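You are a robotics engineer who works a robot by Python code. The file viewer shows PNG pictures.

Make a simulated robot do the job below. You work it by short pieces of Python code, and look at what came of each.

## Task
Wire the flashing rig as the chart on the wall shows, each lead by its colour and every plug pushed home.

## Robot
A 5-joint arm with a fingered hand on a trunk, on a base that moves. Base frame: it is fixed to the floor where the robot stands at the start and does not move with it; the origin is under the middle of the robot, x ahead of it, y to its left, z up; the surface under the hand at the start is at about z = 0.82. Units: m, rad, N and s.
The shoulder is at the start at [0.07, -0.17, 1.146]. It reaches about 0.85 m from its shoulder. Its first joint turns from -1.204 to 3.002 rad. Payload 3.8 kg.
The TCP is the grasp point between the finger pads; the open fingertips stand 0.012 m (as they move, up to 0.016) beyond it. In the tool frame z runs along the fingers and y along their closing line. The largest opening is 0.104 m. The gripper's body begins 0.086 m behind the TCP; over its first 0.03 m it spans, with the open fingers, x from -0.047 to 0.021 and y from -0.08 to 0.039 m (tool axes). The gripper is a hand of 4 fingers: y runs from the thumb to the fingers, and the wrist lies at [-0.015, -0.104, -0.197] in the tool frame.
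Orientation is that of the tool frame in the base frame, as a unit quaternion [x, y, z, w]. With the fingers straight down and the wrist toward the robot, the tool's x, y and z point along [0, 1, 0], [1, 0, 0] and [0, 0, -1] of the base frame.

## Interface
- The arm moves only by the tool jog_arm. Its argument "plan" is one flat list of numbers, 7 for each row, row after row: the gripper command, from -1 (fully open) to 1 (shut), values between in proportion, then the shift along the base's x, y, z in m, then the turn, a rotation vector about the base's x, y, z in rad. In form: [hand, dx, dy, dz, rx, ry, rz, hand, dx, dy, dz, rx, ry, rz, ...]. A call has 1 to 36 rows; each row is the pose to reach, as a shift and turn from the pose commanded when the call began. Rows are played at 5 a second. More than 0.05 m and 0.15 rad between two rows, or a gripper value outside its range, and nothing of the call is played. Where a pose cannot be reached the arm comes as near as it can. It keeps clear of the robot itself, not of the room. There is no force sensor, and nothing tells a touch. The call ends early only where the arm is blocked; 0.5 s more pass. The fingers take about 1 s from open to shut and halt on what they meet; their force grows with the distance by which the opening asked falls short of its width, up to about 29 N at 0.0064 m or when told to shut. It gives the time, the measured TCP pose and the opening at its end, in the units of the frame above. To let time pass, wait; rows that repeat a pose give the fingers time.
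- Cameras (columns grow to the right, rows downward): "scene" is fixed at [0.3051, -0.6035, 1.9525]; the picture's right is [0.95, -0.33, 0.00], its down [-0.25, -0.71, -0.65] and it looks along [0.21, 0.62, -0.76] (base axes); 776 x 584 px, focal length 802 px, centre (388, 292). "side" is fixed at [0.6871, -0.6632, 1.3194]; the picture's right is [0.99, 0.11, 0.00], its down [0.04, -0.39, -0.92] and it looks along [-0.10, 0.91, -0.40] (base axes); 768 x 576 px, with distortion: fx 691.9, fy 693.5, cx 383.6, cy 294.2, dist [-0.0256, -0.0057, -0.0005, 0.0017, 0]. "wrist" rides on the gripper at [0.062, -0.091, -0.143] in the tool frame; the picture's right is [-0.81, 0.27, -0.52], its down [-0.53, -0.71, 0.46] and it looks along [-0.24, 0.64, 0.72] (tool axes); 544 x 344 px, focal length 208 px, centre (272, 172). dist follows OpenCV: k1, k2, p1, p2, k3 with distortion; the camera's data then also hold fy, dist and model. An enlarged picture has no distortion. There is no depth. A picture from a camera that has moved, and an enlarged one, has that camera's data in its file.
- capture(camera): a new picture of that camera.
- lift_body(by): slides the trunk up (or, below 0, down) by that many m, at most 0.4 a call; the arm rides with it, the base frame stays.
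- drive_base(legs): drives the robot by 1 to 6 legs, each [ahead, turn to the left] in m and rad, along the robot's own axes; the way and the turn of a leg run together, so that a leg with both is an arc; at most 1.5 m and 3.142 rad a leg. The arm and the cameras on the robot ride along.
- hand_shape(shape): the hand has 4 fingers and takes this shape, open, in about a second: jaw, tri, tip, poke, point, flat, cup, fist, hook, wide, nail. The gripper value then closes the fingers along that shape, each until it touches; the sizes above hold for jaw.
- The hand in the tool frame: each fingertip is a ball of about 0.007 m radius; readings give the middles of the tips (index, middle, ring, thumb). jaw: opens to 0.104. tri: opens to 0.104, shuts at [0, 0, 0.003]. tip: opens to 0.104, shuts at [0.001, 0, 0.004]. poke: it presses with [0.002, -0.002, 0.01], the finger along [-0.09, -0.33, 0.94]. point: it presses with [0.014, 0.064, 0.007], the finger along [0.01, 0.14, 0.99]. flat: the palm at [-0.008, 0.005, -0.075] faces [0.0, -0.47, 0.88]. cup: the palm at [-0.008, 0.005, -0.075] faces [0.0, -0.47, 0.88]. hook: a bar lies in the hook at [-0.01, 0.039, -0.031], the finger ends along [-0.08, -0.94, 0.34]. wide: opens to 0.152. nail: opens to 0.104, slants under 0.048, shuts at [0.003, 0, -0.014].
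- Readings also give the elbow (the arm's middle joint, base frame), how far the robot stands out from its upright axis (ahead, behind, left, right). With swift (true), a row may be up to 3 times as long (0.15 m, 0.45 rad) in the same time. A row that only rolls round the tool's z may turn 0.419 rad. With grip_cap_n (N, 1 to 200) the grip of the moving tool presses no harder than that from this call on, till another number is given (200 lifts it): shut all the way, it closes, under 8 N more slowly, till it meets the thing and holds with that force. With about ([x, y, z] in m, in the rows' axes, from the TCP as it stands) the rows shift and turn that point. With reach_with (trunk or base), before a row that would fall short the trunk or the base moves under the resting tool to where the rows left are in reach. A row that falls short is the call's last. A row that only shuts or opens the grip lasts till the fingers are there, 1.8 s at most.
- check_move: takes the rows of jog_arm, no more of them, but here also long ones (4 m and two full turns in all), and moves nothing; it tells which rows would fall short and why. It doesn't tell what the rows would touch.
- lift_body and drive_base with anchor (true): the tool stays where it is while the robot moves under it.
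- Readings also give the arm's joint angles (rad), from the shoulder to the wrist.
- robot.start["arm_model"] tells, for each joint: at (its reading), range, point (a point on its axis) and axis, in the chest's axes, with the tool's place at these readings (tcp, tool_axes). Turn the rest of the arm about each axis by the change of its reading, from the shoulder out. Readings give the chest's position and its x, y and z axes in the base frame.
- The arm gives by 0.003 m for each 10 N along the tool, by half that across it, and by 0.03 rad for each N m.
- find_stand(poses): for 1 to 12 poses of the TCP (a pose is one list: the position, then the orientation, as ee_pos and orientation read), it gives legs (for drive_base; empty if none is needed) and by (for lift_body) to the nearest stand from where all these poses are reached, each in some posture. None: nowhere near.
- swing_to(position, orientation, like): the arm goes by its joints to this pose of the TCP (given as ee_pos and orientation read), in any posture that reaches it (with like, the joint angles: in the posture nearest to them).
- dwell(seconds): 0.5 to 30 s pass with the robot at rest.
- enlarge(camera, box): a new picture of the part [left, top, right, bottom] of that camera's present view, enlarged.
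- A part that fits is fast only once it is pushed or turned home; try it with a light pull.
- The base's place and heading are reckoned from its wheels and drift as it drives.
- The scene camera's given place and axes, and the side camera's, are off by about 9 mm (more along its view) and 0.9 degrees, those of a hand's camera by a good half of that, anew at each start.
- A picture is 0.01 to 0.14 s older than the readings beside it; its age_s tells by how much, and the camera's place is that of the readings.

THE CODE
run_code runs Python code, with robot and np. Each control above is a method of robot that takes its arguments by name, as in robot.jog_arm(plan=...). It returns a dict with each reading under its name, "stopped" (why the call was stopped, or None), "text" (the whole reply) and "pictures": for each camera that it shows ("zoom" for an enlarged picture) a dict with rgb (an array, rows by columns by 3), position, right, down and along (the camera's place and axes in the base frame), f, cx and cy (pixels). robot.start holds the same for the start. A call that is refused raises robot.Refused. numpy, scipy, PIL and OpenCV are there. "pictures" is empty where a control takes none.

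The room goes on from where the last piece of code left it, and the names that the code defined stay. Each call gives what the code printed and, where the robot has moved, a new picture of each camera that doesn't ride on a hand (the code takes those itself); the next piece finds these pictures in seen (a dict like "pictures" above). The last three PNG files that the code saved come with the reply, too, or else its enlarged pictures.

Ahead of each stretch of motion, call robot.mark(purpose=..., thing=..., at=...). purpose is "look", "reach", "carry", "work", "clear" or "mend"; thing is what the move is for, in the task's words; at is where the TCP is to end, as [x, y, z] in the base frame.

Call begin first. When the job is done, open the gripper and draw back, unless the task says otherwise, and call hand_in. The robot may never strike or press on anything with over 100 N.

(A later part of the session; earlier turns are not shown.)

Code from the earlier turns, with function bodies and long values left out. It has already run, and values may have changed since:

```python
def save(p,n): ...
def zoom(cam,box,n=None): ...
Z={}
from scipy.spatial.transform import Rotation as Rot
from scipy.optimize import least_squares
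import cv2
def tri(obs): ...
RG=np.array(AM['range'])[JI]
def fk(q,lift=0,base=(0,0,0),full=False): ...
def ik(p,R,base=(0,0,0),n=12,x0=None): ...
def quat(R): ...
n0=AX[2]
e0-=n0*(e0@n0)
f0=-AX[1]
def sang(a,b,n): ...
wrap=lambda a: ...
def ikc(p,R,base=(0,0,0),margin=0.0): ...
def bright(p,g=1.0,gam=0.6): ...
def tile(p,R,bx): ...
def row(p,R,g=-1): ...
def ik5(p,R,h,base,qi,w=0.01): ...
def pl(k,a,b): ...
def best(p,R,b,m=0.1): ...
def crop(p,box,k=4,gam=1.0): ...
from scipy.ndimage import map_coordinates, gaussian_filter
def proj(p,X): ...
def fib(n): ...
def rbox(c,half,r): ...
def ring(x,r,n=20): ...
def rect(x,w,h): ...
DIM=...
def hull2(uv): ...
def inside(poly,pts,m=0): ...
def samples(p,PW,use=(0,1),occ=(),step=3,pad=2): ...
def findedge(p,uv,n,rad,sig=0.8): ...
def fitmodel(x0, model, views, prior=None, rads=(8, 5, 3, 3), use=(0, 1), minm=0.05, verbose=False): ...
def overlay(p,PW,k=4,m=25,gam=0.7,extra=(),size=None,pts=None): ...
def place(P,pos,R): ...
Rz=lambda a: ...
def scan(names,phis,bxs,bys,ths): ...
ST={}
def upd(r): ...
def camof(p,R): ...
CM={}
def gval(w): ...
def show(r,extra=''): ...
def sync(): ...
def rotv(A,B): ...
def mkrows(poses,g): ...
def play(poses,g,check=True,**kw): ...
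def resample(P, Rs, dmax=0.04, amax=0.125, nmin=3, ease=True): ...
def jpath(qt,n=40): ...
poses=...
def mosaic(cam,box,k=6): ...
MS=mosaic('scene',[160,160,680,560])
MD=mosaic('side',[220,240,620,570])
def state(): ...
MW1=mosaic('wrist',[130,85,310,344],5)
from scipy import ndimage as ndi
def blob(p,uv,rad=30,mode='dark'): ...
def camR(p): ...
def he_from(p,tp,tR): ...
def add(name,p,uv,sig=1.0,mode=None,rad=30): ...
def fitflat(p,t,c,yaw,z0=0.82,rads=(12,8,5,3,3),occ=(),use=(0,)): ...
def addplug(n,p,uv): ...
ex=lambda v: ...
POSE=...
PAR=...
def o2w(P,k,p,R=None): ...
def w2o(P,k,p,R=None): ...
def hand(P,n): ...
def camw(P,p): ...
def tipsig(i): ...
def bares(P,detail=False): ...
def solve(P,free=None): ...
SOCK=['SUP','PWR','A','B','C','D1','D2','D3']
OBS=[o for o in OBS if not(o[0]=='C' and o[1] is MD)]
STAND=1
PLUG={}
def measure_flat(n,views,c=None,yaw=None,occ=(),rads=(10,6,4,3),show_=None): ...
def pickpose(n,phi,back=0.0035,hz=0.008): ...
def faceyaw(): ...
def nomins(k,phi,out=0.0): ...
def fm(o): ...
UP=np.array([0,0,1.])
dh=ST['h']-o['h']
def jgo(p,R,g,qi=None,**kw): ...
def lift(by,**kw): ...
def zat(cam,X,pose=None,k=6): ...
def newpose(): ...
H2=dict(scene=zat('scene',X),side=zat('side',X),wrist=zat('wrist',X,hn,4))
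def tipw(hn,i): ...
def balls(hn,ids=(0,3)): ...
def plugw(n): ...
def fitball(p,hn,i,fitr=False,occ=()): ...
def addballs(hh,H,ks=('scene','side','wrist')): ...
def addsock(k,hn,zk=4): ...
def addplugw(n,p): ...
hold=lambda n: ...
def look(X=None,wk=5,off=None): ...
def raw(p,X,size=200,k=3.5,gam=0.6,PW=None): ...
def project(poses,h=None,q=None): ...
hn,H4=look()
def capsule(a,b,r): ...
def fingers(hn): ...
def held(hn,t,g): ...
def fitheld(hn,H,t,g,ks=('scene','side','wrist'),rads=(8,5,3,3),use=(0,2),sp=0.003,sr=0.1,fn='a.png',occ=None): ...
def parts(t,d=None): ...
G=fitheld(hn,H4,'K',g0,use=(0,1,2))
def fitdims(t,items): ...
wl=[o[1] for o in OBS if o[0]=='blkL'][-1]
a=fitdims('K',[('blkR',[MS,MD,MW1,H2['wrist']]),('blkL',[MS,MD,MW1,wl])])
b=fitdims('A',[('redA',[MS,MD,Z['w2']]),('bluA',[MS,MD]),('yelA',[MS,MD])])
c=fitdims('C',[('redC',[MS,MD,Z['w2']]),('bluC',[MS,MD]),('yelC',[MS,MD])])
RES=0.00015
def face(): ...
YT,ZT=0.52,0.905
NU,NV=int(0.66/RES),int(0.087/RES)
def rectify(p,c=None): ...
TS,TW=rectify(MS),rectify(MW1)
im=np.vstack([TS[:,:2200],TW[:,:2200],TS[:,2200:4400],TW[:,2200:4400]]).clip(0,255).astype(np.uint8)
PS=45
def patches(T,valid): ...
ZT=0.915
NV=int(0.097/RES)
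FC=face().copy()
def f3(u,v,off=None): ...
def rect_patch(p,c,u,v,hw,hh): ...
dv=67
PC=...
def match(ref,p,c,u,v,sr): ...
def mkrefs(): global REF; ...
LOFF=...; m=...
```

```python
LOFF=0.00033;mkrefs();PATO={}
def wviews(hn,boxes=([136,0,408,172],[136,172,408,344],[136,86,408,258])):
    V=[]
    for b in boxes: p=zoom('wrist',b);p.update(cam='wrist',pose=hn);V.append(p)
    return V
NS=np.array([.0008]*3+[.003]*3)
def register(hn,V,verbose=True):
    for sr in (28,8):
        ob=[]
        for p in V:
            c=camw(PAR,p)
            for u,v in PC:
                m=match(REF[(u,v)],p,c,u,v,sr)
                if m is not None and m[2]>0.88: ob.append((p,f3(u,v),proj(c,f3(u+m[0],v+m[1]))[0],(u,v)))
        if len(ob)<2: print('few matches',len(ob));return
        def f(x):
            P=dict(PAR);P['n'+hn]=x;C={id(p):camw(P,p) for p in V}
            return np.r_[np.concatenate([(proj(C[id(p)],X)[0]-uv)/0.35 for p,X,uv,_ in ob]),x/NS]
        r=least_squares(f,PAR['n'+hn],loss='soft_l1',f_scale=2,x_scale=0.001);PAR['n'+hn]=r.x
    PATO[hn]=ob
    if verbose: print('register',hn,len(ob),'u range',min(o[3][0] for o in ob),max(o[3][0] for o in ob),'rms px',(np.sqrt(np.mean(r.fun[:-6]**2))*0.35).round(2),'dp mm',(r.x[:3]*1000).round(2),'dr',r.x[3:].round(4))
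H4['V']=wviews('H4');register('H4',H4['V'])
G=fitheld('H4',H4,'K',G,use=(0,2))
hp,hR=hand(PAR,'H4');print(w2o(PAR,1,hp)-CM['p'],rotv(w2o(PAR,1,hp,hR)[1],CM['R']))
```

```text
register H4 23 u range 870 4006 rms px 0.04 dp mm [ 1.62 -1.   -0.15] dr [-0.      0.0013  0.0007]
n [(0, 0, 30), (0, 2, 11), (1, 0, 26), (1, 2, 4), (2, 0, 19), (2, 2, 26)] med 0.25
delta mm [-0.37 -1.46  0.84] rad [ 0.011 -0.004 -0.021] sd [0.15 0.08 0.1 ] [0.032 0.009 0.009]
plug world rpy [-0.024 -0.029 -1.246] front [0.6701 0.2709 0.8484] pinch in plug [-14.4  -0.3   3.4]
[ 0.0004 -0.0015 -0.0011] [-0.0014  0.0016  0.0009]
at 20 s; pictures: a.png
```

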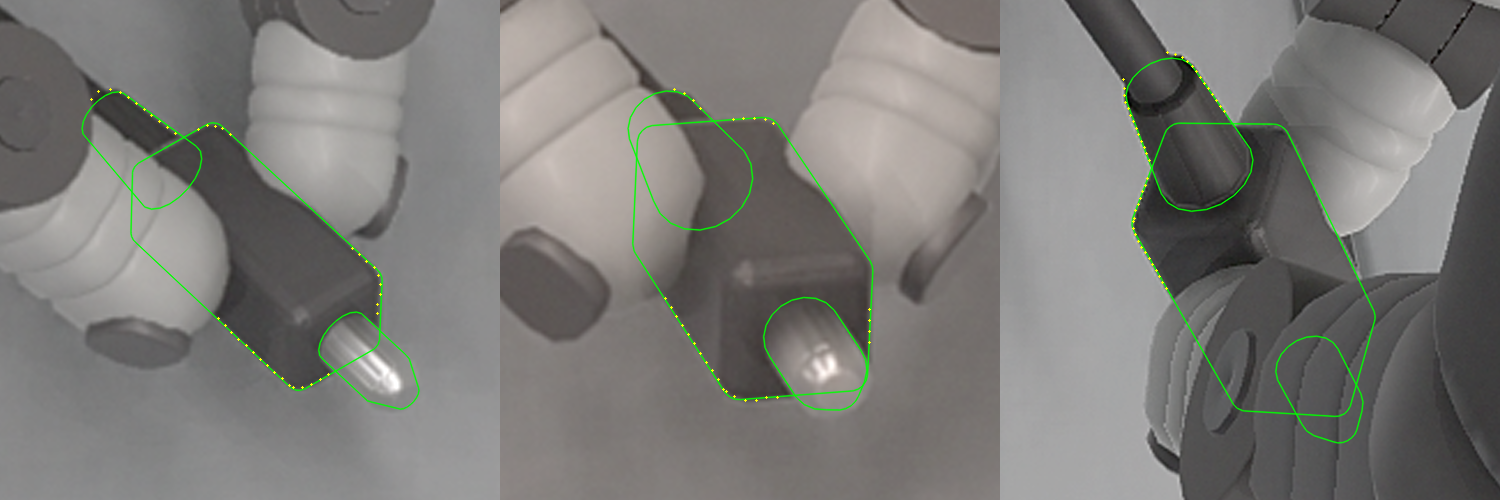

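```python
FY=faceyaw();FD=np.array([np.cos(FY),np.sin(FY),0]);FL=np.array([-np.sin(FY),np.cos(FY),0])
def inspose(k,t,G,gap):
    Rp=Rz(FY);fr=PAR['X'+k]-(DIM[t]['nl']+gap)*FD;R=Rp@G[1].T;return w2o(PAR,STAND,fr-R@G[0],R)
HS_=[((0.001,0.014,0.003),.008),((0,-0.014,0.003),.009),((0.003,0.024,-0.014),.0095),((0,-0.027,-0.016),.0115),((0.006,0.036,-0.04),.01),((0.004,-0.033,-0.045),.014),((0.005,-0.03,-0.075),.02),
     ((-0.011,0.03,-0.031),.0095),((-0.009,0.003,-0.038),.009),((-0.031,0.027,-0.038),.0095),((-0.028,0.0,-0.044),.009),((-0.025,-0.006,-0.06),.008),((-0.033,0.026,-0.078),.014),((0.008,0.027,-0.078),.014),
     ((-0.012,-0.01,-0.105),.036),((-0.015,-0.05,-0.13),.036),((-0.015,-0.075,-0.157),.045),((-0.015,-0.104,-0.197),.055),((0.062,-0.091,-0.143),.025)]
HC=np.array([h[0] for h in HS_]);HRad=np.array([h[1] for h in HS_])
yS=lambda k:PAR['X'+k][1]
BOX=[(yS('SUP')-.043,yS('SUP')+.043,.095),(yS('C')-.025,yS('PWR')+.028,.095),(yS('D1')-.036,yS('D1')+.036,.077),(yS('D2')-.036,yS('D2')+.036,.077),(yS('D3')-.036,yS('D3')+.036,.077)]
def clear(poses,G=None,t=None):
    mb=(1,);mt=(1,)
    for j,(p,R) in enumerate(poses):
        pw,Rw=o2w(PAR,STAND,p,R);C=pw+HC@Rw.T;r=HRad
        if G is not None: C=np.vstack([C,pw+Rw@(G[0]+G[1]@[DIM[t]['nl']-.003,0,0])]);r=np.r_[r,0.003]
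        dx=np.polyval(FC,C[:,1])-C[:,0];z=C[:,2]-PAR['z0'][0]
        for b,(y0,y1,h) in enumerate(BOX):
            for inset,hh in ([(0,h)]+([(0.02,h+0.016)] if b>1 else [])):
                d=np.sqrt(np.maximum(dx+inset,0)**2+np.maximum(np.maximum(y0-C[:,1],C[:,1]-y1),0)**2+np.maximum(z-hh,0)**2)-r
                if d.min()<mb[0]: mb=(round(d.min(),4),j,int(d.argmin()),b)
        d=z-r;d[:2]+=0.001
        if d.min()<mt[0]: mt=(round(d.min(),4),j,int(d.argmin()))
    return mb,mt
from scipy.interpolate import CubicSpline
def cpath(way,R1,n=36,rt=(0.0,1.0),h=None):
    # smooth path through waypoints; orientation blends to R1, then projected on the reachable set
    W=np.array([CM['p']]+list(way));c=np.r_[0,np.cumsum(np.linalg.norm(np.diff(W,axis=0),axis=1)**0.7)];c/=c[-1]
    tt=np.linspace(0,1,n);P=CubicSpline(c,W,bc_type='natural')(tt);dr=rotv(R1,CM['R'])
    u=np.clip((tt-rt[0])/(rt[1]-rt[0]),0,1);u=0.5*u+0.5*u*u*(3-2*u)
    ps=project([(p,ex(dr*a)@CM['R']) for p,a in zip(P,u)],h=h);return resample([p for p,R in ps],[R for p,R in ps])
pi_,Ri=inspose('SUP','K',G,0.006);om=best(*inspose('SUP','K',G,-0.002),ST['base'],0.03);print(pi_,fm(om),fm(best(pi_,Ri,ST['base'],0.03)))
dh=ST['h']-om['h'];print(dh)
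poses=cpath([np.array([0.655,0.385,0.925]),pi_+dh*UP],Ri);print(project.q,project.er,len(poses));print(np.array([p for p,R in poses]))
print(clear(poses,G,'K'),clear([(poses[-1][0]-UP*z,poses[-1][1]) for z in np.linspace(0,dh,8)],G,'K'),clear([inspose('SUP','K',G,-0.0095)]))
print(robot.check_move(plan=mkrows(poses,1))['text'])
```

```text
Traceback (most recent call last):
  File "code43", line 31, in <module>
    pi_,Ri=inspose('SUP','K',G,0.006);om=best(*inspose('SUP','K',G,-0.002),ST['base'],0.03);print(pi_,fm(om),fm(best(pi_,Ri,ST['base'],0.03)))
                                         ~~~~^^^^^^^^^^^^^^^^^^^^^^^^^^^^^^^^^^^^^^^^^^^^^^
  File "code14", line 6, in best
    o=[x for x in ikc(p,R,b,m) if x['E'][2]>0.95 and -0.15<x['h']<0.33]
                  ~~~^^^^^^^^^
  File "code8", line 25, in ikc
    g=geo(HS,sn,sf)[-1]
      ~~~^^^^^^^^^^
  File "code8", line 21, in geo
    u=np.cross(f,n)*np.sign(np.cross(f0,n0)@u0); E=eu*u+ef*f
                            ~~~~~~~~~~~~~~~^~~
ValueError: matmul: Input operand 1 does not have enough dimensions (has 0, gufunc core with signature (n?,k),(k,m?)->(n?,m?) requires 1)
at 20 s; pictures: none, as the robot has not moved
```

```python
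u0=np.cross(f0,n0);u0=u0 if u0@e0>0 else -u0
pi_,Ri=inspose('SUP','K',G,0.006);om=best(*inspose('SUP','K',G,-0.002),ST['base'],0.03);print(pi_,fm(om),fm(best(pi_,Ri,ST['base'],0.03)))
dh=ST['h']-om['h'];print(dh)
poses=cpath([np.array([0.655,0.385,0.925]),pi_+dh*UP],Ri);print(project.q,project.er,len(poses));print(np.array([p for p,R in poses]))
print(clear(poses,G,'K'),clear([(poses[-1][0]-UP*z,poses[-1][1]) for z in np.linspace(0,dh,8)],G,'K'),clear([inspose('SUP','K',G,-0.0095)]))
print(robot.check_move(plan=mkrows(poses,1))['text'])
```

```text
[0.692  0.4814 0.8708] ([-0.85, 2.01, 1.17, 0.01, 1.39], -0.04) ([-0.85, 2.0, 1.21, -0.03, 1.38], -0.032)
0.1123807809722401
[-0.8073  1.976   1.222  -0.0146  1.3442] [ 0.022  -0.0003  0.0161] 14
[[0.6589 0.3096 0.8635]
 [0.6563 0.325  0.8769]
 [0.654  0.3438 0.893 ]
 [0.6532 0.3607 0.9067]
 [0.654  0.3769 0.9191]
 [0.6564 0.3926 0.9303]
 [0.6602 0.407  0.9399]
 [0.6633 0.4168 0.946 ]
 [0.6645 0.4199 0.948 ]
 [0.6688 0.4311 0.9547]
 [0.6769 0.4499 0.9656]
 [0.6833 0.4636 0.9733]
 [0.6881 0.4734 0.9788]
 [0.692  0.4814 0.9832]]
((np.float64(0.0392), 0, 9, 1), (np.float64(0.0334), 0, 1)) ((np.float64(0.006), 7, 19, 0), (np.float64(0.04), 7, 1)) ((np.float64(0.0051), 0, 1, 0), (np.float64(0.0403), 0, 1))
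would fall short: row 9, 10, 11, 12, 13, 14 (row 9: the arm can't take that pose from this posture; short by 0.004 m and 0.122 rad; another posture of the arm reaches the last pose; with reach_with the robot looks for a place from which the rows are in reach)
fingertips at the last pose, as now bent (base frame): [[0.691, 0.491, 0.98], [0.66, 0.474, 1.032], [0.668, 0.471, 1.048], [0.692, 0.47, 0.98]]
at 20 s; pictures: scene, side
```

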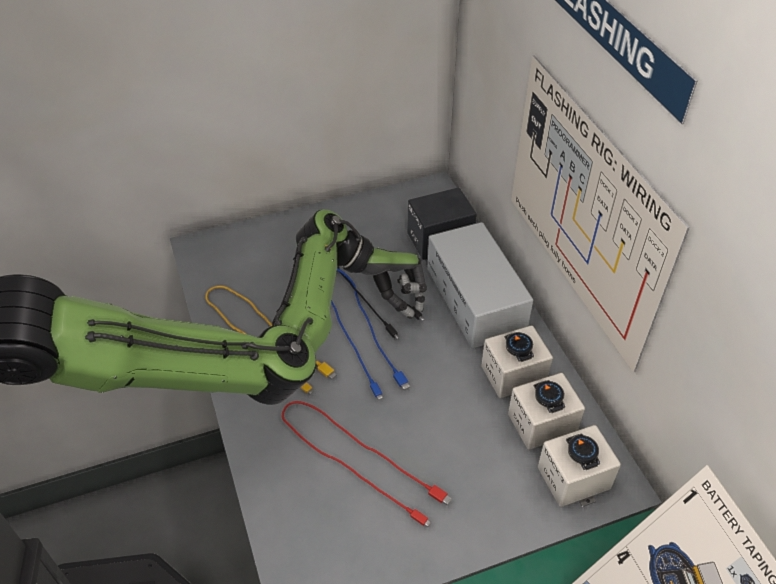

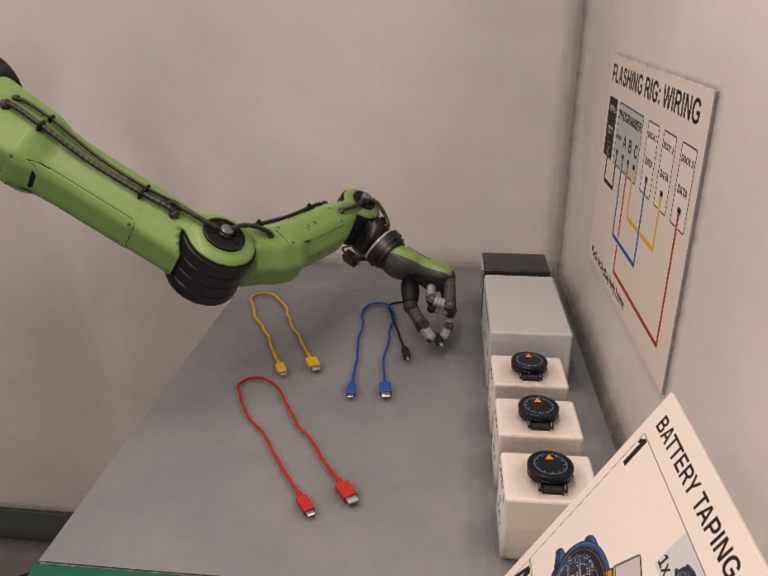

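```python
def jvia(qs,n=60):
    Q=np.array([np.clip(ST['q'],RG[:,0]+.003,RG[:,1]-.003)]+list(qs));c=np.r_[0,np.cumsum(np.linalg.norm(np.diff(Q,axis=0),axis=1)**0.7)];c/=c[-1]
    tt=np.linspace(0,1,n);QQ=CubicSpline(c,Q,bc_type='natural')(tt);F=[fk(q,ST['h'],ST['base']) for q in QQ]
    dp=CM['p']-F[0][0];dr=rotv(CM['R'],F[0][1])
    return resample([f[0]+dp*(1-t) for f,t in zip(F,tt)],[ex(dr*(1-t))@f[1] for f,t in zip(F,tt)])
qt,e,er=ik5(pi_+dh*UP,Ri,ST['h'],ST['base'],om['q']);print(qt,er)
poses=jvia([qt]);print(np.array([np.r_[p,Rot.from_matrix(R@G[1]).as_euler('xyz')] for p,R in poses]))
print(clear(poses,G,'K'));print(robot.check_move(plan=mkrows(poses,1))['text'])
```

```text
[-0.8073  1.976   1.222  -0.0146  1.3442] [ 0.022  -0.0003  0.0161]
[[ 0.672   0.2956  0.8602  0.0096 -0.0343 -1.2115]
 [ 0.6942  0.2878  0.872   0.0725 -0.0479 -1.1809]
 [ 0.7261  0.2802  0.8938  0.163  -0.0724 -1.1202]
 [ 0.7548  0.2793  0.9198  0.2433 -0.1021 -1.0391]
 [ 0.7768  0.2861  0.9462  0.303  -0.1336 -0.9428]
 [ 0.7914  0.3002  0.9707  0.3389 -0.1635 -0.8339]
 [ 0.7985  0.3202  0.9911  0.3507 -0.1879 -0.7157]
 [ 0.7985  0.3443  1.0062  0.3398 -0.2028 -0.5916]
 [ 0.7919  0.3705  1.0154  0.3099 -0.2049 -0.4658]
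 [ 0.7798  0.397   1.0185  0.2655 -0.1924 -0.3423]
 [ 0.7628  0.4223  1.0161  0.2111 -0.1648 -0.225 ]
 [ 0.742   0.4453  1.0088  0.1507 -0.1226 -0.1169]
 [ 0.7182  0.4652  0.9975  0.0871 -0.0675 -0.0204]
 [ 0.7009  0.4764  0.9882  0.0437 -0.0246  0.0368]
 [ 0.692   0.4814  0.9832  0.0219 -0.0015  0.0633]]
((np.float64(-0.0095), 2, 2, 1), (np.float64(0.0297), 0, 1))
every row is in reach
fingertips at the last pose, as now bent (base frame): [[0.691, 0.491, 0.98], [0.66, 0.474, 1.032], [0.668, 0.471, 1.048], [0.692, 0.47, 0.98]]
at 20 s; pictures: scene, side
```

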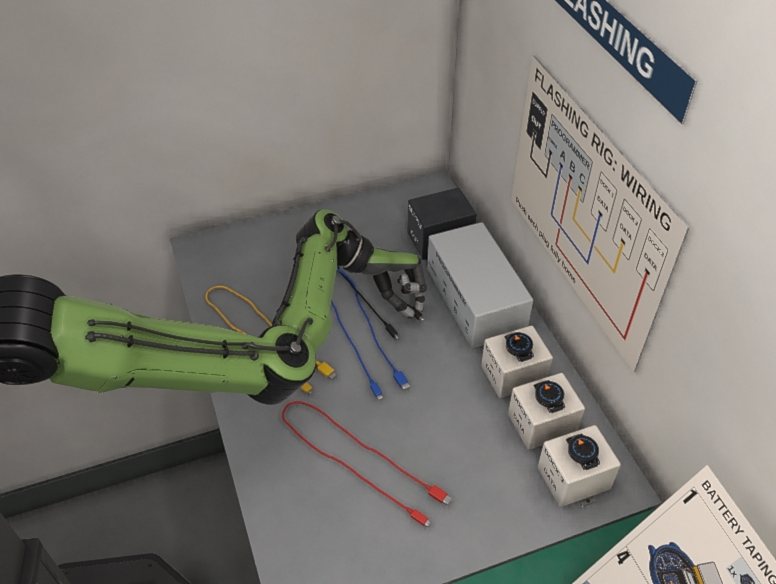

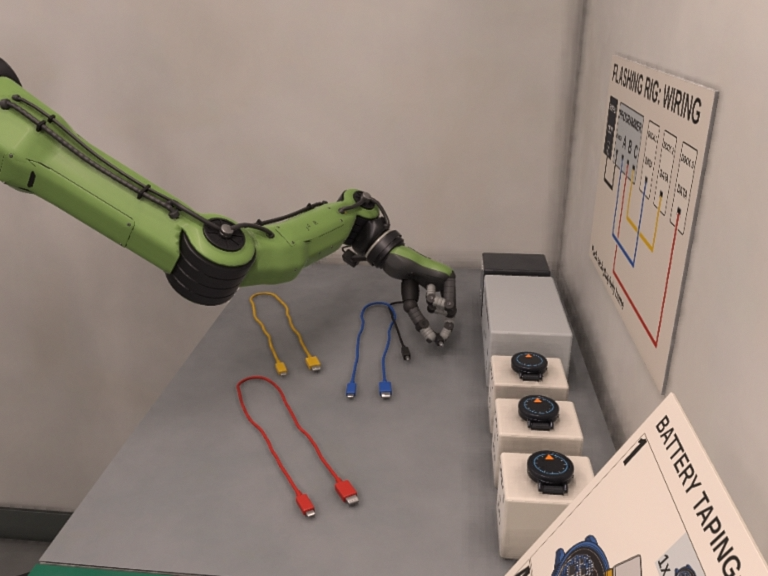

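```python
def hpath(way,qt,n=30,wo=1.0,h=None):
    h=ST['h'] if h is None else h
    qa=ik5(CM['p'],CM['R'],h,ST['base'],ST['q'])[0];Ra=fk(qa,h,ST['base'])[1];pb,Rb=fk(qt,h,ST['base'])
    W=np.array([CM['p']]+list(way)+[pb]);c=np.r_[0,np.cumsum(np.linalg.norm(np.diff(W,axis=0),axis=1)**0.7)];c/=c[-1]
    tt=np.linspace(0,1,n);P=CubicSpline(c,W,bc_type='natural')(tt);dr=rotv(Rb,Ra);q=qa;Rs=[];Q=[]
    for p,t in zip(P,tt):
        ql=qa+(qt-qa)*t;Rl=ex(dr*t)@Ra
        def f(x):
            a,b=fk(x,h,ST['base']);return np.r_[(a-p)*300,x-ql,wo*rotv(b,Rl)]
        q=least_squares(f,np.clip(q,RG[:,0]+.021,RG[:,1]-.021),bounds=(RG[:,0]+.02,RG[:,1]-.02)).x;Q.append(q);Rs.append(fk(q,h,ST['base'])[1])
        assert np.linalg.norm(fk(q,h,ST['base'])[0]-p)<0.001
    hpath.Q=np.array(Q);hpath.step=np.abs(np.diff(Q,axis=0)).max()
    return resample(P,Rs)
poses=hpath([np.array([0.662,0.385,0.925])],qt);print(np.array([np.r_[p,Rot.from_matrix(R@G[1]).as_euler('xyz')] for p,R in poses]),hpath.step)
cl=clear(poses,G,'K');print(cl);print(robot.check_move(plan=mkrows(poses,1))['text'])
```

```text
[[ 0.6604  0.3053  0.8597 -0.0011 -0.0272 -1.1902]
 [ 0.6598  0.3148  0.868   0.0401 -0.0258 -1.121 ]
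 [ 0.6592  0.3274  0.879   0.0991 -0.0285 -1.0157]
 [ 0.6589  0.3389  0.8889  0.1518 -0.0366 -0.9075]
 [ 0.6589  0.3502  0.8982  0.1946 -0.0493 -0.7956]
 [ 0.6594  0.3619  0.9076  0.224  -0.0654 -0.68  ]
 [ 0.6606  0.3749  0.9176  0.2367 -0.0839 -0.5609]
 [ 0.663   0.3905  0.9288  0.2307 -0.1027 -0.4399]
 [ 0.6676  0.4104  0.942   0.2085 -0.1165 -0.3182]
 [ 0.6749  0.4345  0.9567  0.1828 -0.1067 -0.1967]
 [ 0.6815  0.4532  0.9675  0.1674 -0.0535 -0.0873]
 [ 0.6855  0.4642  0.9736  0.1267  0.0054  0.0044]
 [ 0.6894  0.4746  0.9794  0.0582  0.0052  0.0461]
 [ 0.692   0.4814  0.9832  0.0219 -0.0015  0.0633]] 0.15202705968243924
((np.float64(0.0388), 0, 9, 1), (np.float64(0.0293), 0, 1))
every row is in reach
fingertips at the last pose, as now bent (base frame): [[0.691, 0.491, 0.98], [0.66, 0.474, 1.032], [0.668, 0.471, 1.048], [0.692, 0.47, 0.98]]
at 20 s; pictures: scene, side
```

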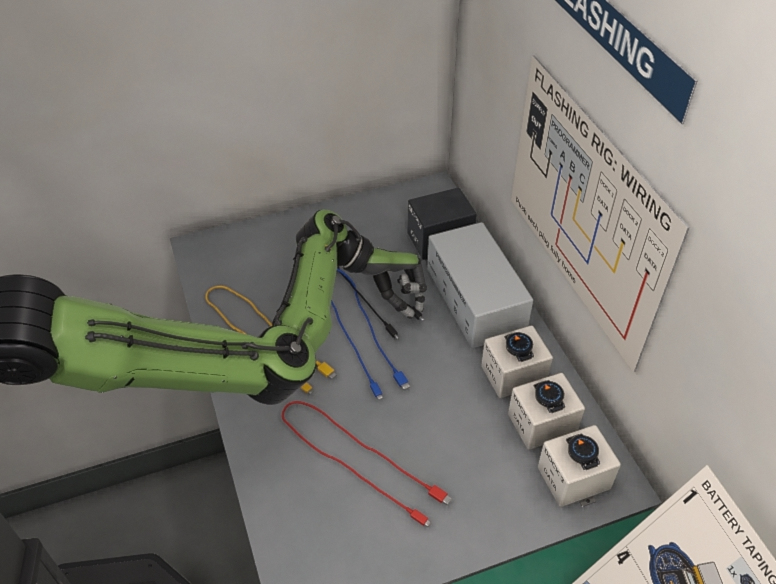

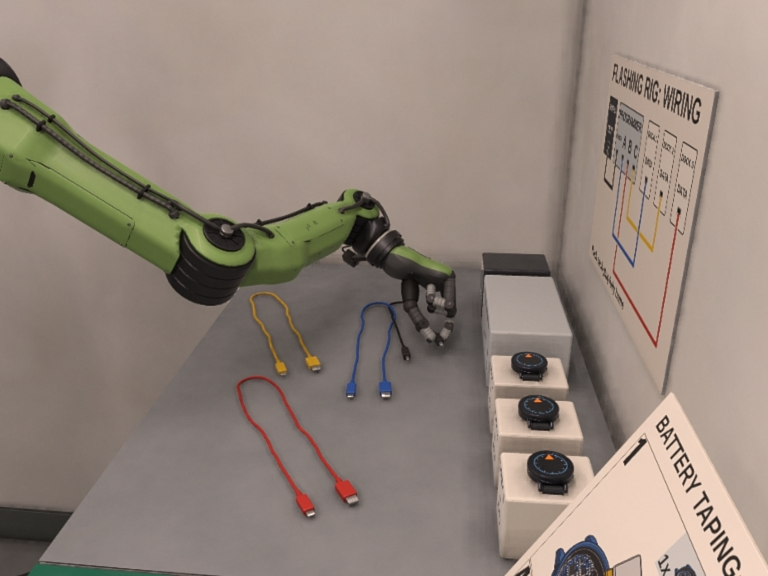

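```python
robot.mark(purpose='carry',thing='black lead plug to SUPPLY OUT',at=pi_.tolist())
play(poses,1.0,check=False)
hn,H5=look();H5['V']=wviews(hn,([100,0,372,172],[0,86,272,258]));register(hn,H5['V'])
G5=fitheld(hn,H5,'K',G,use=(0,2),sp=0.001,sr=0.05)
hp,hR=hand(PAR,hn);tip=hp+hR@(G5[0]+G5[1]@[DIM['K']['nl'],0,0]);e=tip-PAR['XSUP'];print('tip rel socket',e@FD,e@FL,e[2],'dh',dh)
```

```text
t 23.0 p [0.6915, 0.4809, 0.9801] gap 0.0113 q [-0.808  1.979  1.22  -0.012  1.342] h 0.0699 base [-0.0755  0.0791  1.38  ] stopped None err mm [-0.5 -0.5 -3.1] rot [-0.0022 -0.0014  0.0013]
register H5 7 u range 175 505 rms px 0.05 dp mm [-0.1   0.53  0.67] dr [-0.0006 -0.0001  0.0002]
n [(0, 0, 22), (1, 0, 33), (1, 2, 16), (2, 0, 17), (2, 2, 26)] med 0.29
delta mm [0.92 0.05 0.2 ] rad [-0.035 -0.033  0.08 ] sd [0.12 0.17 0.1 ] [0.024 0.008 0.01 ]
plug world rpy [-0.018 -0.036  0.123] front [0.7164 0.4704 0.9753] pinch in plug [-15.3  -0.2   3.3]
tip rel socket -0.005702325934005182 0.002418948911692566 0.11097891188863174 dh 0.1123807809722401
at 23 s; pictures: scene, side, a.png
```

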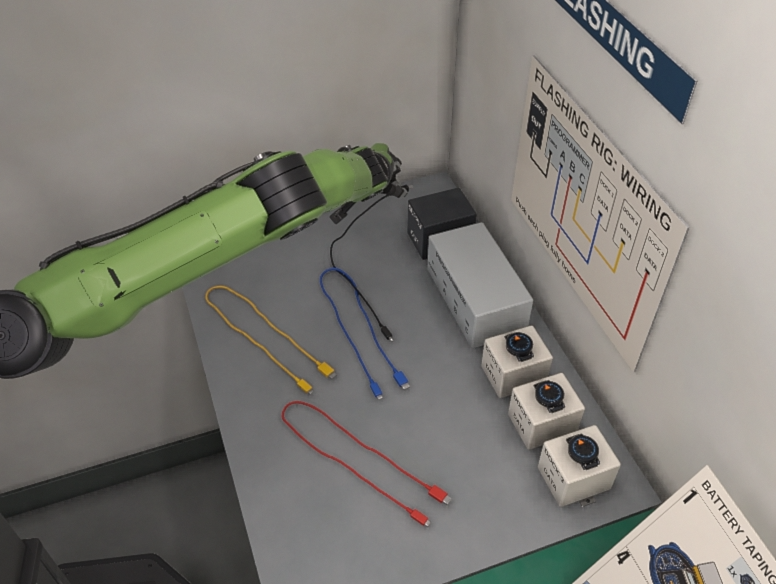

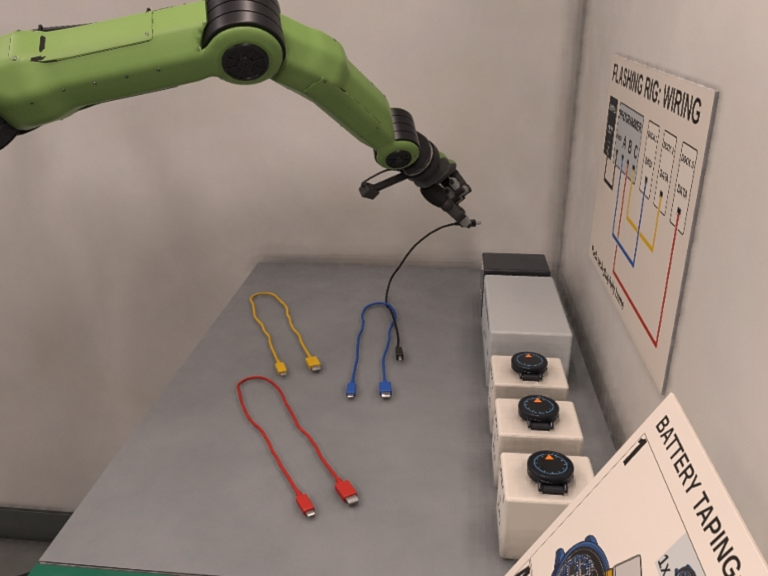

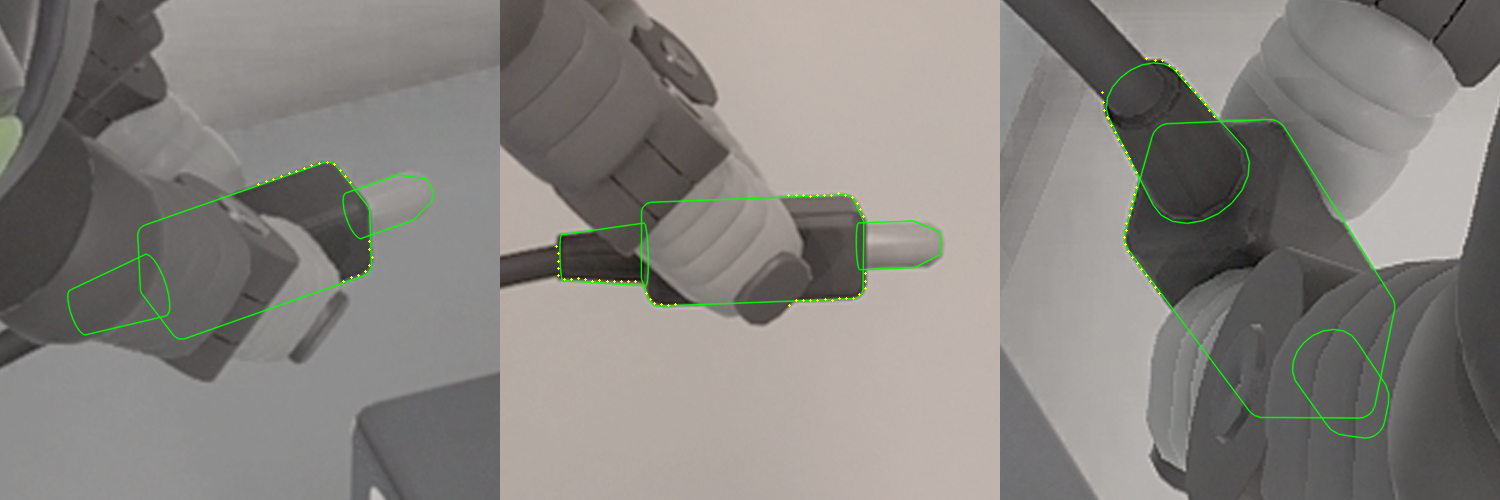

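```python
G=G5
for gap in (0.005,0,-0.004,-0.0095): print(gap,fm(best(*inspose('SUP','K',G,gap),ST['base'],0.03)))
print(ST['r']['text'])
```

```text
0.005 ([-0.89, 2.02, 1.21, -0.07, 1.5], -0.027)
0 ([-0.89, 2.03, 1.19, -0.05, 1.51], -0.031)
-0.004 ([-0.89, 2.03, 1.17, -0.03, 1.51], -0.035)
-0.0095 ([-0.89, 2.04, 1.14, 0.0, 1.52], -0.041)
t: 23.0
ee_pos: [0.6915, 0.4809, 0.9801]
orientation: [-0.028, 0.939, 0.038, 0.341]
finger_gap: 0.0113
shape: tip
fingertips: [[0.0018, 0.0102, 0.0028], [-0.0071, -0.0022, -0.0589], [-0.0253, -0.0043, -0.0661], [0.0002, -0.0107, 0.0025]]
joint angles: [-0.808, 1.979, 0.0, 1.22, 0.0, -0.012, 1.342]
elbow: [0.4308, 0.1682, 1.2849]
joints allow a turn about the tool's z of: [0.175, -0.524]
trunk travel left (down, up): [-0.668, 0.272]
robot x, y, heading: [-0.0773, 0.0786, 1.379]
stands out: [0.571, 0.272, 0.309, 0.695]
chest position: [-0.0757, 0.0779, 1.2156]
chest axes: [[0.1896, 0.9819, -0.0002], [-0.9819, 0.1896, 0.0003], [0.0003, 0.0001, 1.0]]
at 23 s; pictures: none, as the robot has not moved
```

```python
def plugnow(hn,G): hp,hR=hand(PAR,hn);return hp+hR@G[0],hR@G[1]
def report(hn,G,t,k):
    fr,Rp=plugnow(hn,G);e=fr+Rp@[DIM[t]['nl'],0,0]-PAR['X'+k];f=fr-PAR['X'+k]
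    print('>> tip along %.2f left %.2f up %.2f | front along %.2f left %.2f up %.2f | rpy'%(e@FD*1e3,e@FL*1e3,e[2]*1e3,f@FD*1e3,f@FL*1e3,f[2]*1e3),Rot.from_matrix(Rz(-FY)@Rp).as_euler('xyz').round(3))
REFM={}
def setref(hn,G):
    # plug pose relative to the commanded hand pose (absorbs sag and calibration)
    fr,Rp=w2o(PAR,STAND,*plugnow(hn,G));cp,cR=POSE[hn]['cm'];REFM['g']=(cR.T@(fr-cp),cR.T@Rp)
def cmdfor(k,t,gap,dy=0,dz=0,exact=False,q=None):
    g=REFM['g'];p,R=inspose(k,t,g,gap);p=p+Rz(-PAR['st%d'%STAND][2])@(dy*FL+dz*UP)
    if exact: return p,R
    nt=g[0]+g[1]@[min(DIM[t]['nl'],max(DIM[t]['nl']+gap,0.002)),0,0];tgt=p+R@nt
    def f(x):
        a,b=fk(x,ST['h'],ST['base']);return np.r_[a+b@nt-tgt,0.01*rotv(b,R)]
    r=least_squares(f,ST['q'] if q is None else q,xtol=1e-12,ftol=1e-12,gtol=1e-14);cmdfor.er=r.fun[3:]/0.01
    return fk(r.x,ST['h'],ST['base'])
def line(p,R,n,prof=None):
    ts=prof or [(lambda u:u*u*(3-2*u))(i/n) for i in range(1,n+1)];dr=rotv(R,CM['R']);return [(CM['p']+(p-CM['p'])*t,ex(dr*t)@CM['R']) for t in ts]
def measure(t,k,G,fn='a.png',**kw):
    hn,H=look();H['V']=wviews(hn,([120,0,392,172],[120,172,392,344]));register(hn,H['V'])
    G=fitheld(hn,H,t,G,use=kw.pop('use',(0,2)),sp=kw.pop('sp',0.0007),sr=kw.pop('sr',0.04),fn=fn,**kw);report(hn,G,t,k);setref(hn,G)
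    hp,hR=w2o(PAR,STAND,*hand(PAR,hn));print('hand-cmd mm',((hp-CM['p'])*1e3).round(1),rotv(hR,CM['R']).round(4))
    return hn,H,G
setref('H5',G)
lift(-0.102)
p,R=cmdfor('SUP','K',0.003,exact=True);print((p-CM['p'])*1e3,rotv(R,CM['R']))
play(line(p,R,4),1.0)
hn,H6,G=measure('K','SUP',G)
```

```text
t 25.1 p [0.6923, 0.4797, 0.8798] gap 0.0114 q [-0.808  1.977  1.222 -0.016  1.342] h -0.0324 base [-0.0756  0.0801  1.38  ] stopped None err mm [ 0.3 -1.7 -1.4] rot [-0.0034 -0.0013 -0.0013]
[ 2.8676  0.1136 -8.046 ] [ 0.0145  0.0375 -0.0975]
t 26.9 p [0.6954, 0.4814, 0.8697] gap 0.0126 q [-0.873  2.019  1.197 -0.054  1.494] h -0.0333 base [-0.0755  0.0803  1.38  ] stopped None err mm [ 0.6 -0.1 -3.4] rot [ 0.004  -0.0034  0.0034]
register H6 3 u range 425 870 rms px 0.04 dp mm [-0.31  1.45  0.69] dr [ 0.0004 -0.0001  0.0001]
n [(0, 0, 20), (1, 0, 28), (2, 0, 19), (2, 2, 22)] med 0.34
delta mm [-0.91  0.43 -1.39] rad [ 0.006  0.085 -0.062] sd [0.15 0.21 0.14] [0.026 0.009 0.014]
plug world rpy [ 0.011  0.083 -0.035] front [0.7191 0.47   0.8619] pinch in plug [-14.8  -0.7   4.5]
>> tip along -2.98 left 0.38 up -3.52 | front along -12.43 left 0.95 up -2.73 | rpy [ 0.011  0.083 -0.059]
hand-cmd mm [ 0.3  1.3 -2.7] [ 0.0044 -0.0035  0.0035]
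at 27 s; pictures: scene, side, a.png
```

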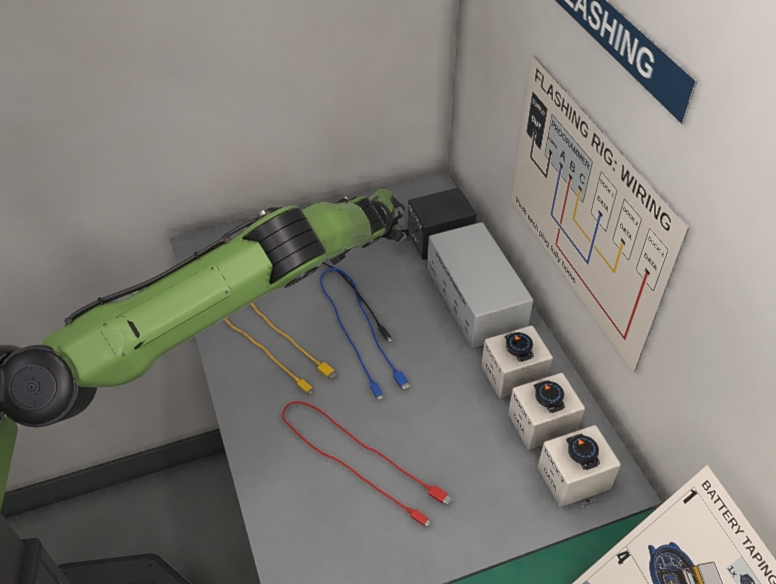

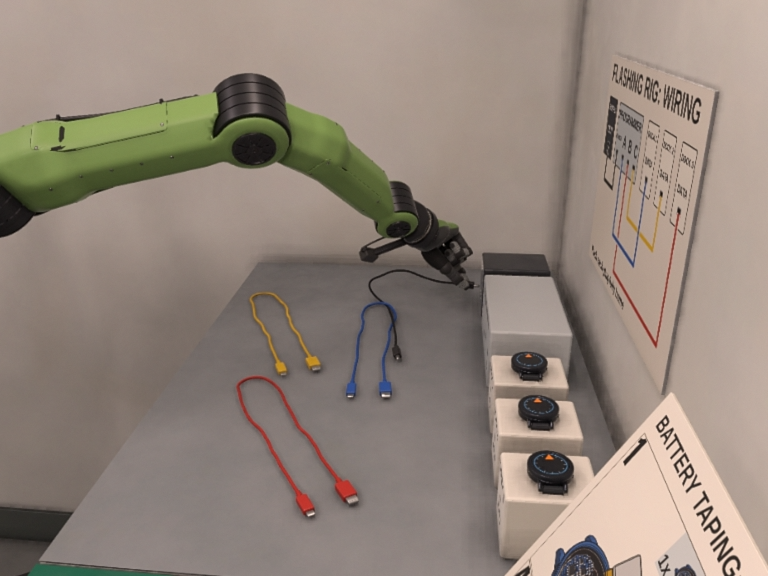

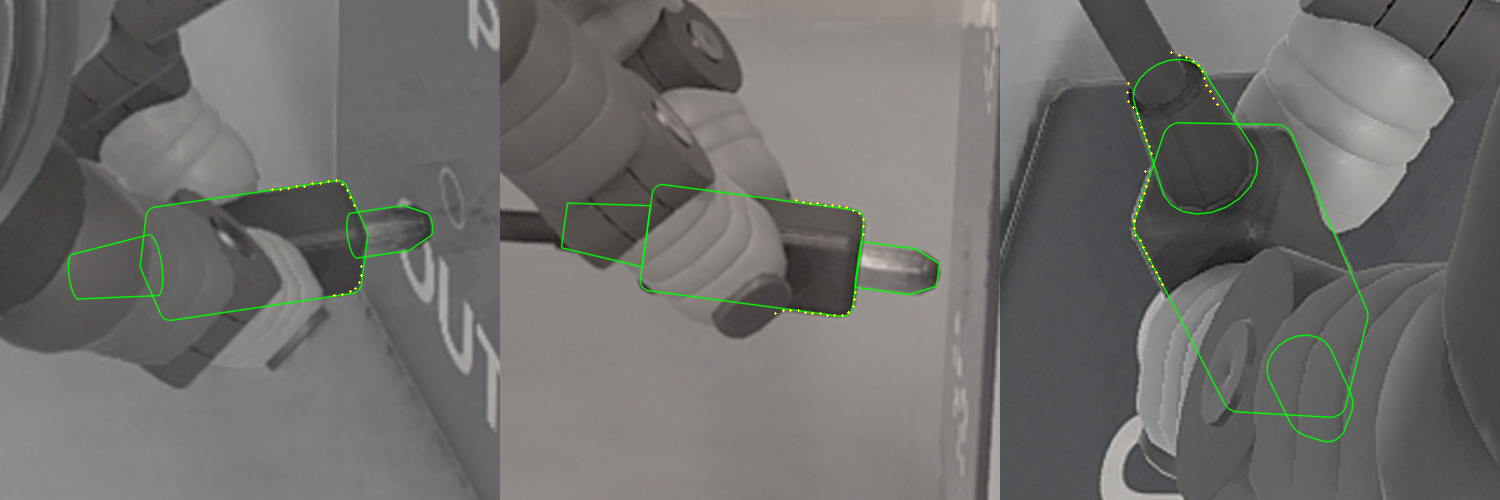

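```python
robot.mark(purpose='work',thing='black lead plug into SUPPLY OUT',at=cmdfor('SUP','K',-0.0095,exact=True)[0].tolist())
p,R=cmdfor('SUP','K',0.001);print((p-CM['p'])*1e3,rotv(R,CM['R']),cmdfor.er,fm(best(*cmdfor('SUP','K',-0.003,exact=True),ST['base'],0.03)),clear([(p,R)]))
play(line(p,R,3),1.0)
hn,H7,G=measure('K','SUP',G);print(ST['r']['fingertips'])
```

```text
[ 1.2301 -1.5688  1.4252] [-0.0166 -0.0815  0.0558] [-0.0069  0.0017 -0.0044] ([-0.82, 1.98, 1.23, -0.09, 1.35], -0.039) ((np.float64(0.0167), 0, 1, 0), (np.float64(0.0439), 0, 1))
t 28.2 p [0.6943, 0.4771, 0.8744] gap 0.0126 q [-0.824  1.981  1.258 -0.117  1.344] h -0.0333 base [-0.0754  0.0802  1.38  ] stopped None err mm [-1.8 -2.8 -0.1] rot [-0.0004 -0.0046  0.0035]
register H7 3 u range 425 870 rms px 0.07 dp mm [-0.51  1.81 -1.22] dr [-0.0002  0.      0.0002]
n [(0, 0, 21), (1, 0, 26), (2, 0, 18), (2, 2, 22)] med 0.3
delta mm [ 0.   -0.09 -0.  ] rad [0.015 0.004 0.002] sd [0.13 0.19 0.12] [0.029 0.009 0.013]
plug world rpy [0.004 0.005 0.022] front [0.7183 0.4667 0.866 ] pinch in plug [-14.8  -0.6   4.5]
>> tip along -3.78 left -2.31 up 1.30 | front along -13.28 left -2.29 up 1.34 | rpy [ 0.004  0.005 -0.003]
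hand-cmd mm [-2.3 -1.  -1.4] [-0.0005 -0.0046  0.0037]
[[0.0027, 0.0103, 0.0033], [-0.0071, -0.0022, -0.0589], [-0.0253, -0.0043, -0.0661], [0.0023, -0.0113, 0.0027]]
at 28 s; pictures: scene, side, a.png
```

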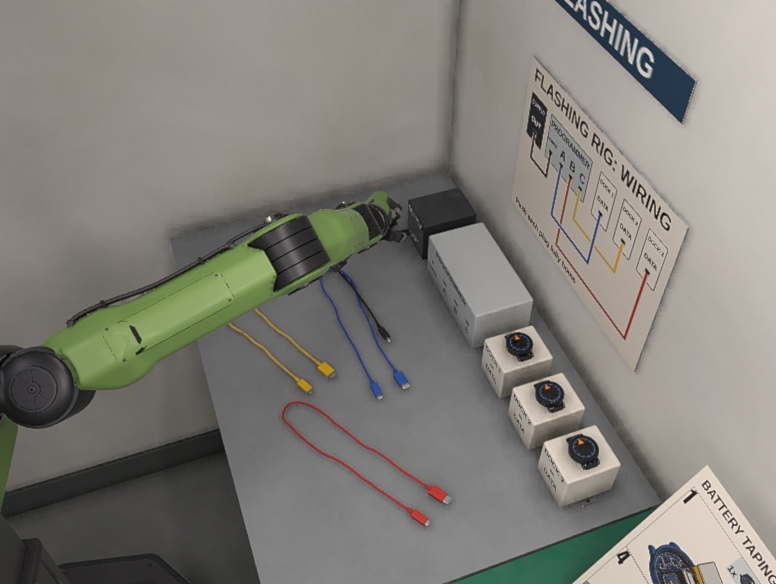

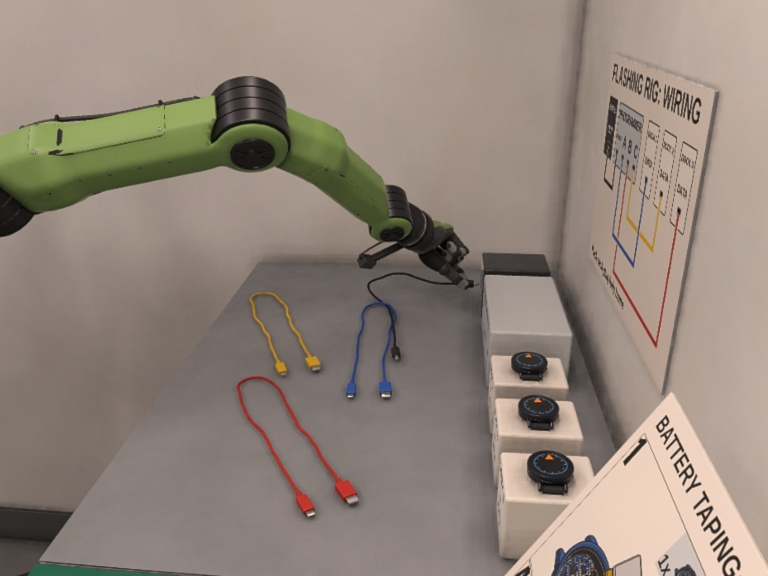

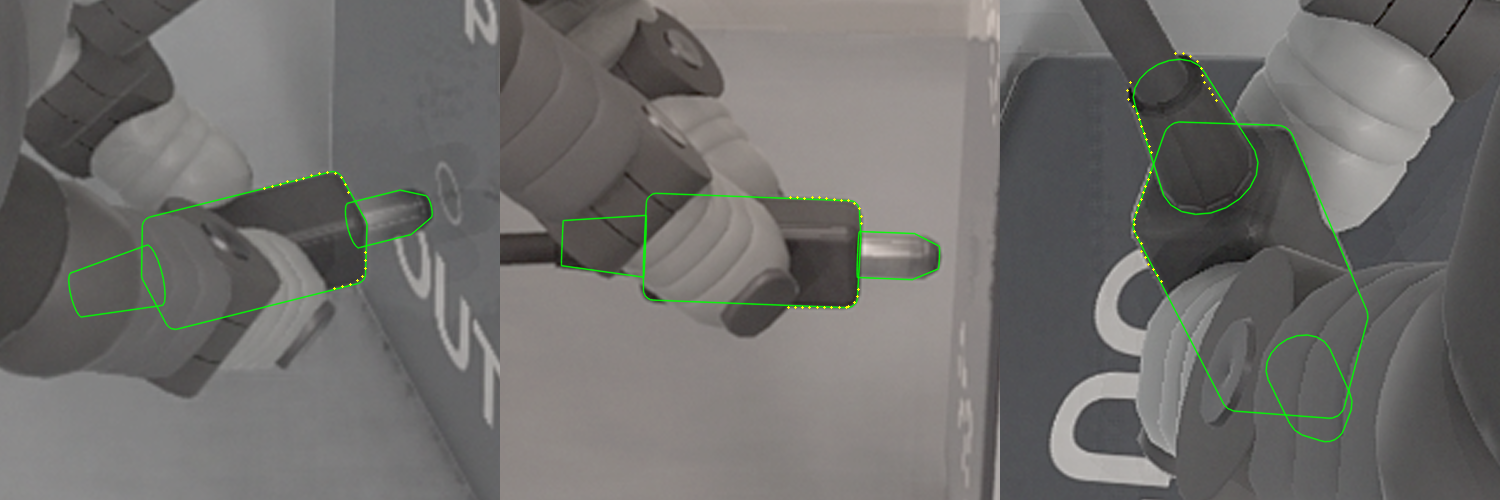

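```python
p,R=cmdfor('SUP','K',0.0007);print((p-CM['p'])*1e3,rotv(R,CM['R']),cmdfor.er)
qc=ik5(CM['p'],CM['R'],ST['h'],ST['base'],ST['q']);print('cmd q',qc[0],'read',ST['q'],qc[2]);qn=ik5(p,R,ST['h'],ST['base'],ST['q'])[0];print('dq',qn-qc[0])
play(line(p,R,2),1.0)
hn,H8,G=measure('K','SUP',G)
```

```text
[ 2.9435  2.7814 -1.3374] [-0.0179 -0.0021 -0.0073] [-0.0144  0.0027 -0.0103]
cmd q [-0.8291  1.9861  1.2472 -0.1072  1.3558] read [-0.824  1.981  1.258 -0.117  1.344] [ 0. -0.  0.]
dq [-0.0386  0.0317 -0.0285  0.0114  0.0371]
t 29.2 p [0.6987, 0.4821, 0.8731] gap 0.0126 q [-0.866  2.016  1.225 -0.103  1.386] h -0.0333 base [-0.0754  0.0802  1.38  ] stopped None err mm [-0.3 -0.6 -0.1] rot [-0.0004 -0.0026  0.0017]
register H8 4 u range 345 870 rms px 0.09 dp mm [-1.02  0.41 -0.8 ] dr [-0.0015 -0.0004 -0.0003]
n [(0, 0, 20), (1, 0, 27), (2, 0, 18), (2, 2, 19)] med 0.31
delta mm [-0.29 -0.17 -0.12] rad [0.015 0.039 0.008] sd [0.13 0.2  0.12] [0.029 0.009 0.014]
plug world rpy [-0.     0.044  0.02 ] front [0.722  0.4698 0.8645] pinch in plug [-14.8  -0.3   4.5]
>> tip along -0.02 left 0.70 up -0.55 | front along -9.51 left 0.74 up -0.13 | rpy [-0.     0.044 -0.005]
hand-cmd mm [-1.3 -0.2 -0.9] [-0.0019 -0.003   0.0014]
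at 31 s; pictures: scene, side, a.png
```

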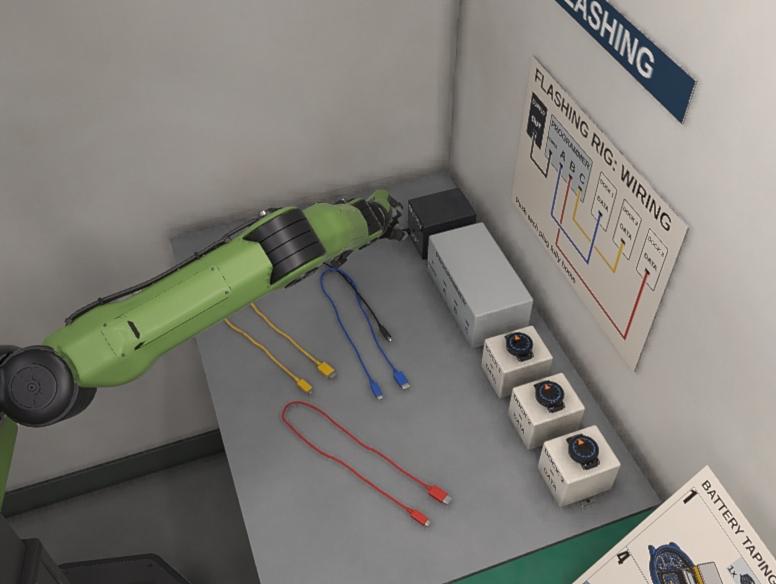

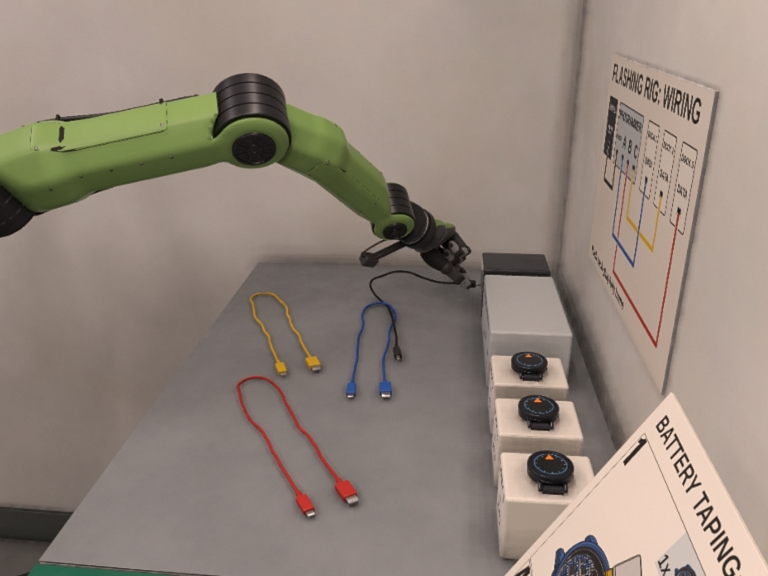

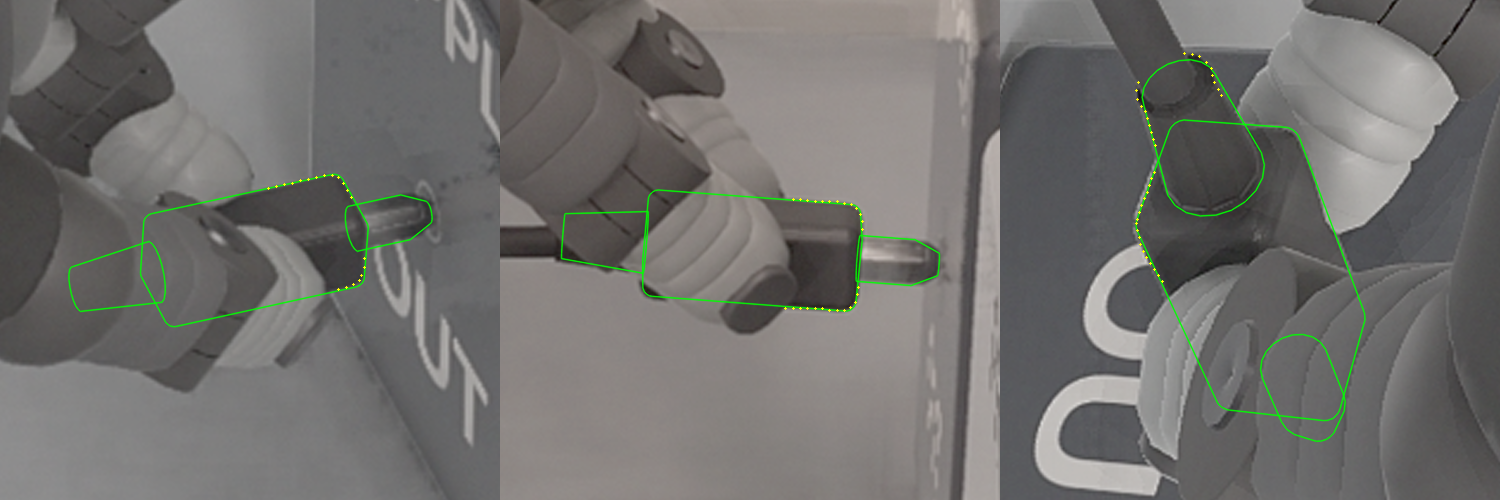

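```python
def stroke(k,t,gaps,dy=0,dz=0):
    ps=[];q=ST['q']
    for g in gaps: ps.append(cmdfor(k,t,g,dy,dz))
    print('orientation residual at end',cmdfor.er.round(3));return ps
ps=stroke('SUP','K',[-0.0005,-0.002,-0.0045,-0.007,-0.0095,-0.0115,-0.012]);print(np.array([p for p,R in ps])-CM['p'])
play(ps,1.0)
hn,H9,G9=measure('K','SUP',G,sp=0.002,sr=0.08)
save(np.hstack([raw(H9[k],PAR['XSUP']-0.01*FD,220,3) for k in('scene','side')]),'b.png');print(ST['r']['fingertips'])
```

```text
orientation residual at end [-0.03   0.004 -0.025]
[[ 0.0002 -0.0006 -0.0005]
 [ 0.0017 -0.0005 -0.0005]
 [ 0.0042 -0.0002 -0.0004]
 [ 0.0067 -0.     -0.0005]
 [ 0.0092  0.0002 -0.0004]
 [ 0.0112  0.0004 -0.0004]
 [ 0.0117  0.0004 -0.0004]]
t 32.2 p [0.7047, 0.4837, 0.8709] gap 0.011 q [-0.927  2.059  1.182 -0.105  1.424] h -0.0328 base [-0.0784  0.0808  1.3806] stopped None err mm [-6.   0.6 -1.9] rot [-0.0033  0.0071  0.0078]
register H9 4 u range 345 870 rms px 0.07 dp mm [-0.81  1.15  0.79] dr [-0.0007 -0.0004 -0.0003]
n [(0, 0, 20), (1, 0, 28), (2, 0, 20), (2, 2, 20)] med 0.37
delta mm [-1.71  0.28  0.18] rad [ 0.074  0.033 -0.058] sd [0.15 0.21 0.12] [0.033 0.009 0.015]
plug world rpy [ 0.041  0.049 -0.052] front [0.7268 0.4711 0.8642] pinch in plug [-13.2  -0.3   4.3]
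>> tip along 4.76 left 1.20 up -0.90 | front along -4.71 left 1.93 up -0.44 | rpy [ 0.041  0.049 -0.077]
hand-cmd mm [-6.8  1.7 -1.1] [-0.004   0.0067  0.0075]
[[0.0027, 0.0094, 0.002], [-0.0071, -0.0022, -0.0589], [-0.0253, -0.0043, -0.0661], [0.0028, -0.0101, 0.0015]]
at 32 s; pictures: scene, side, a.png, b.png
```

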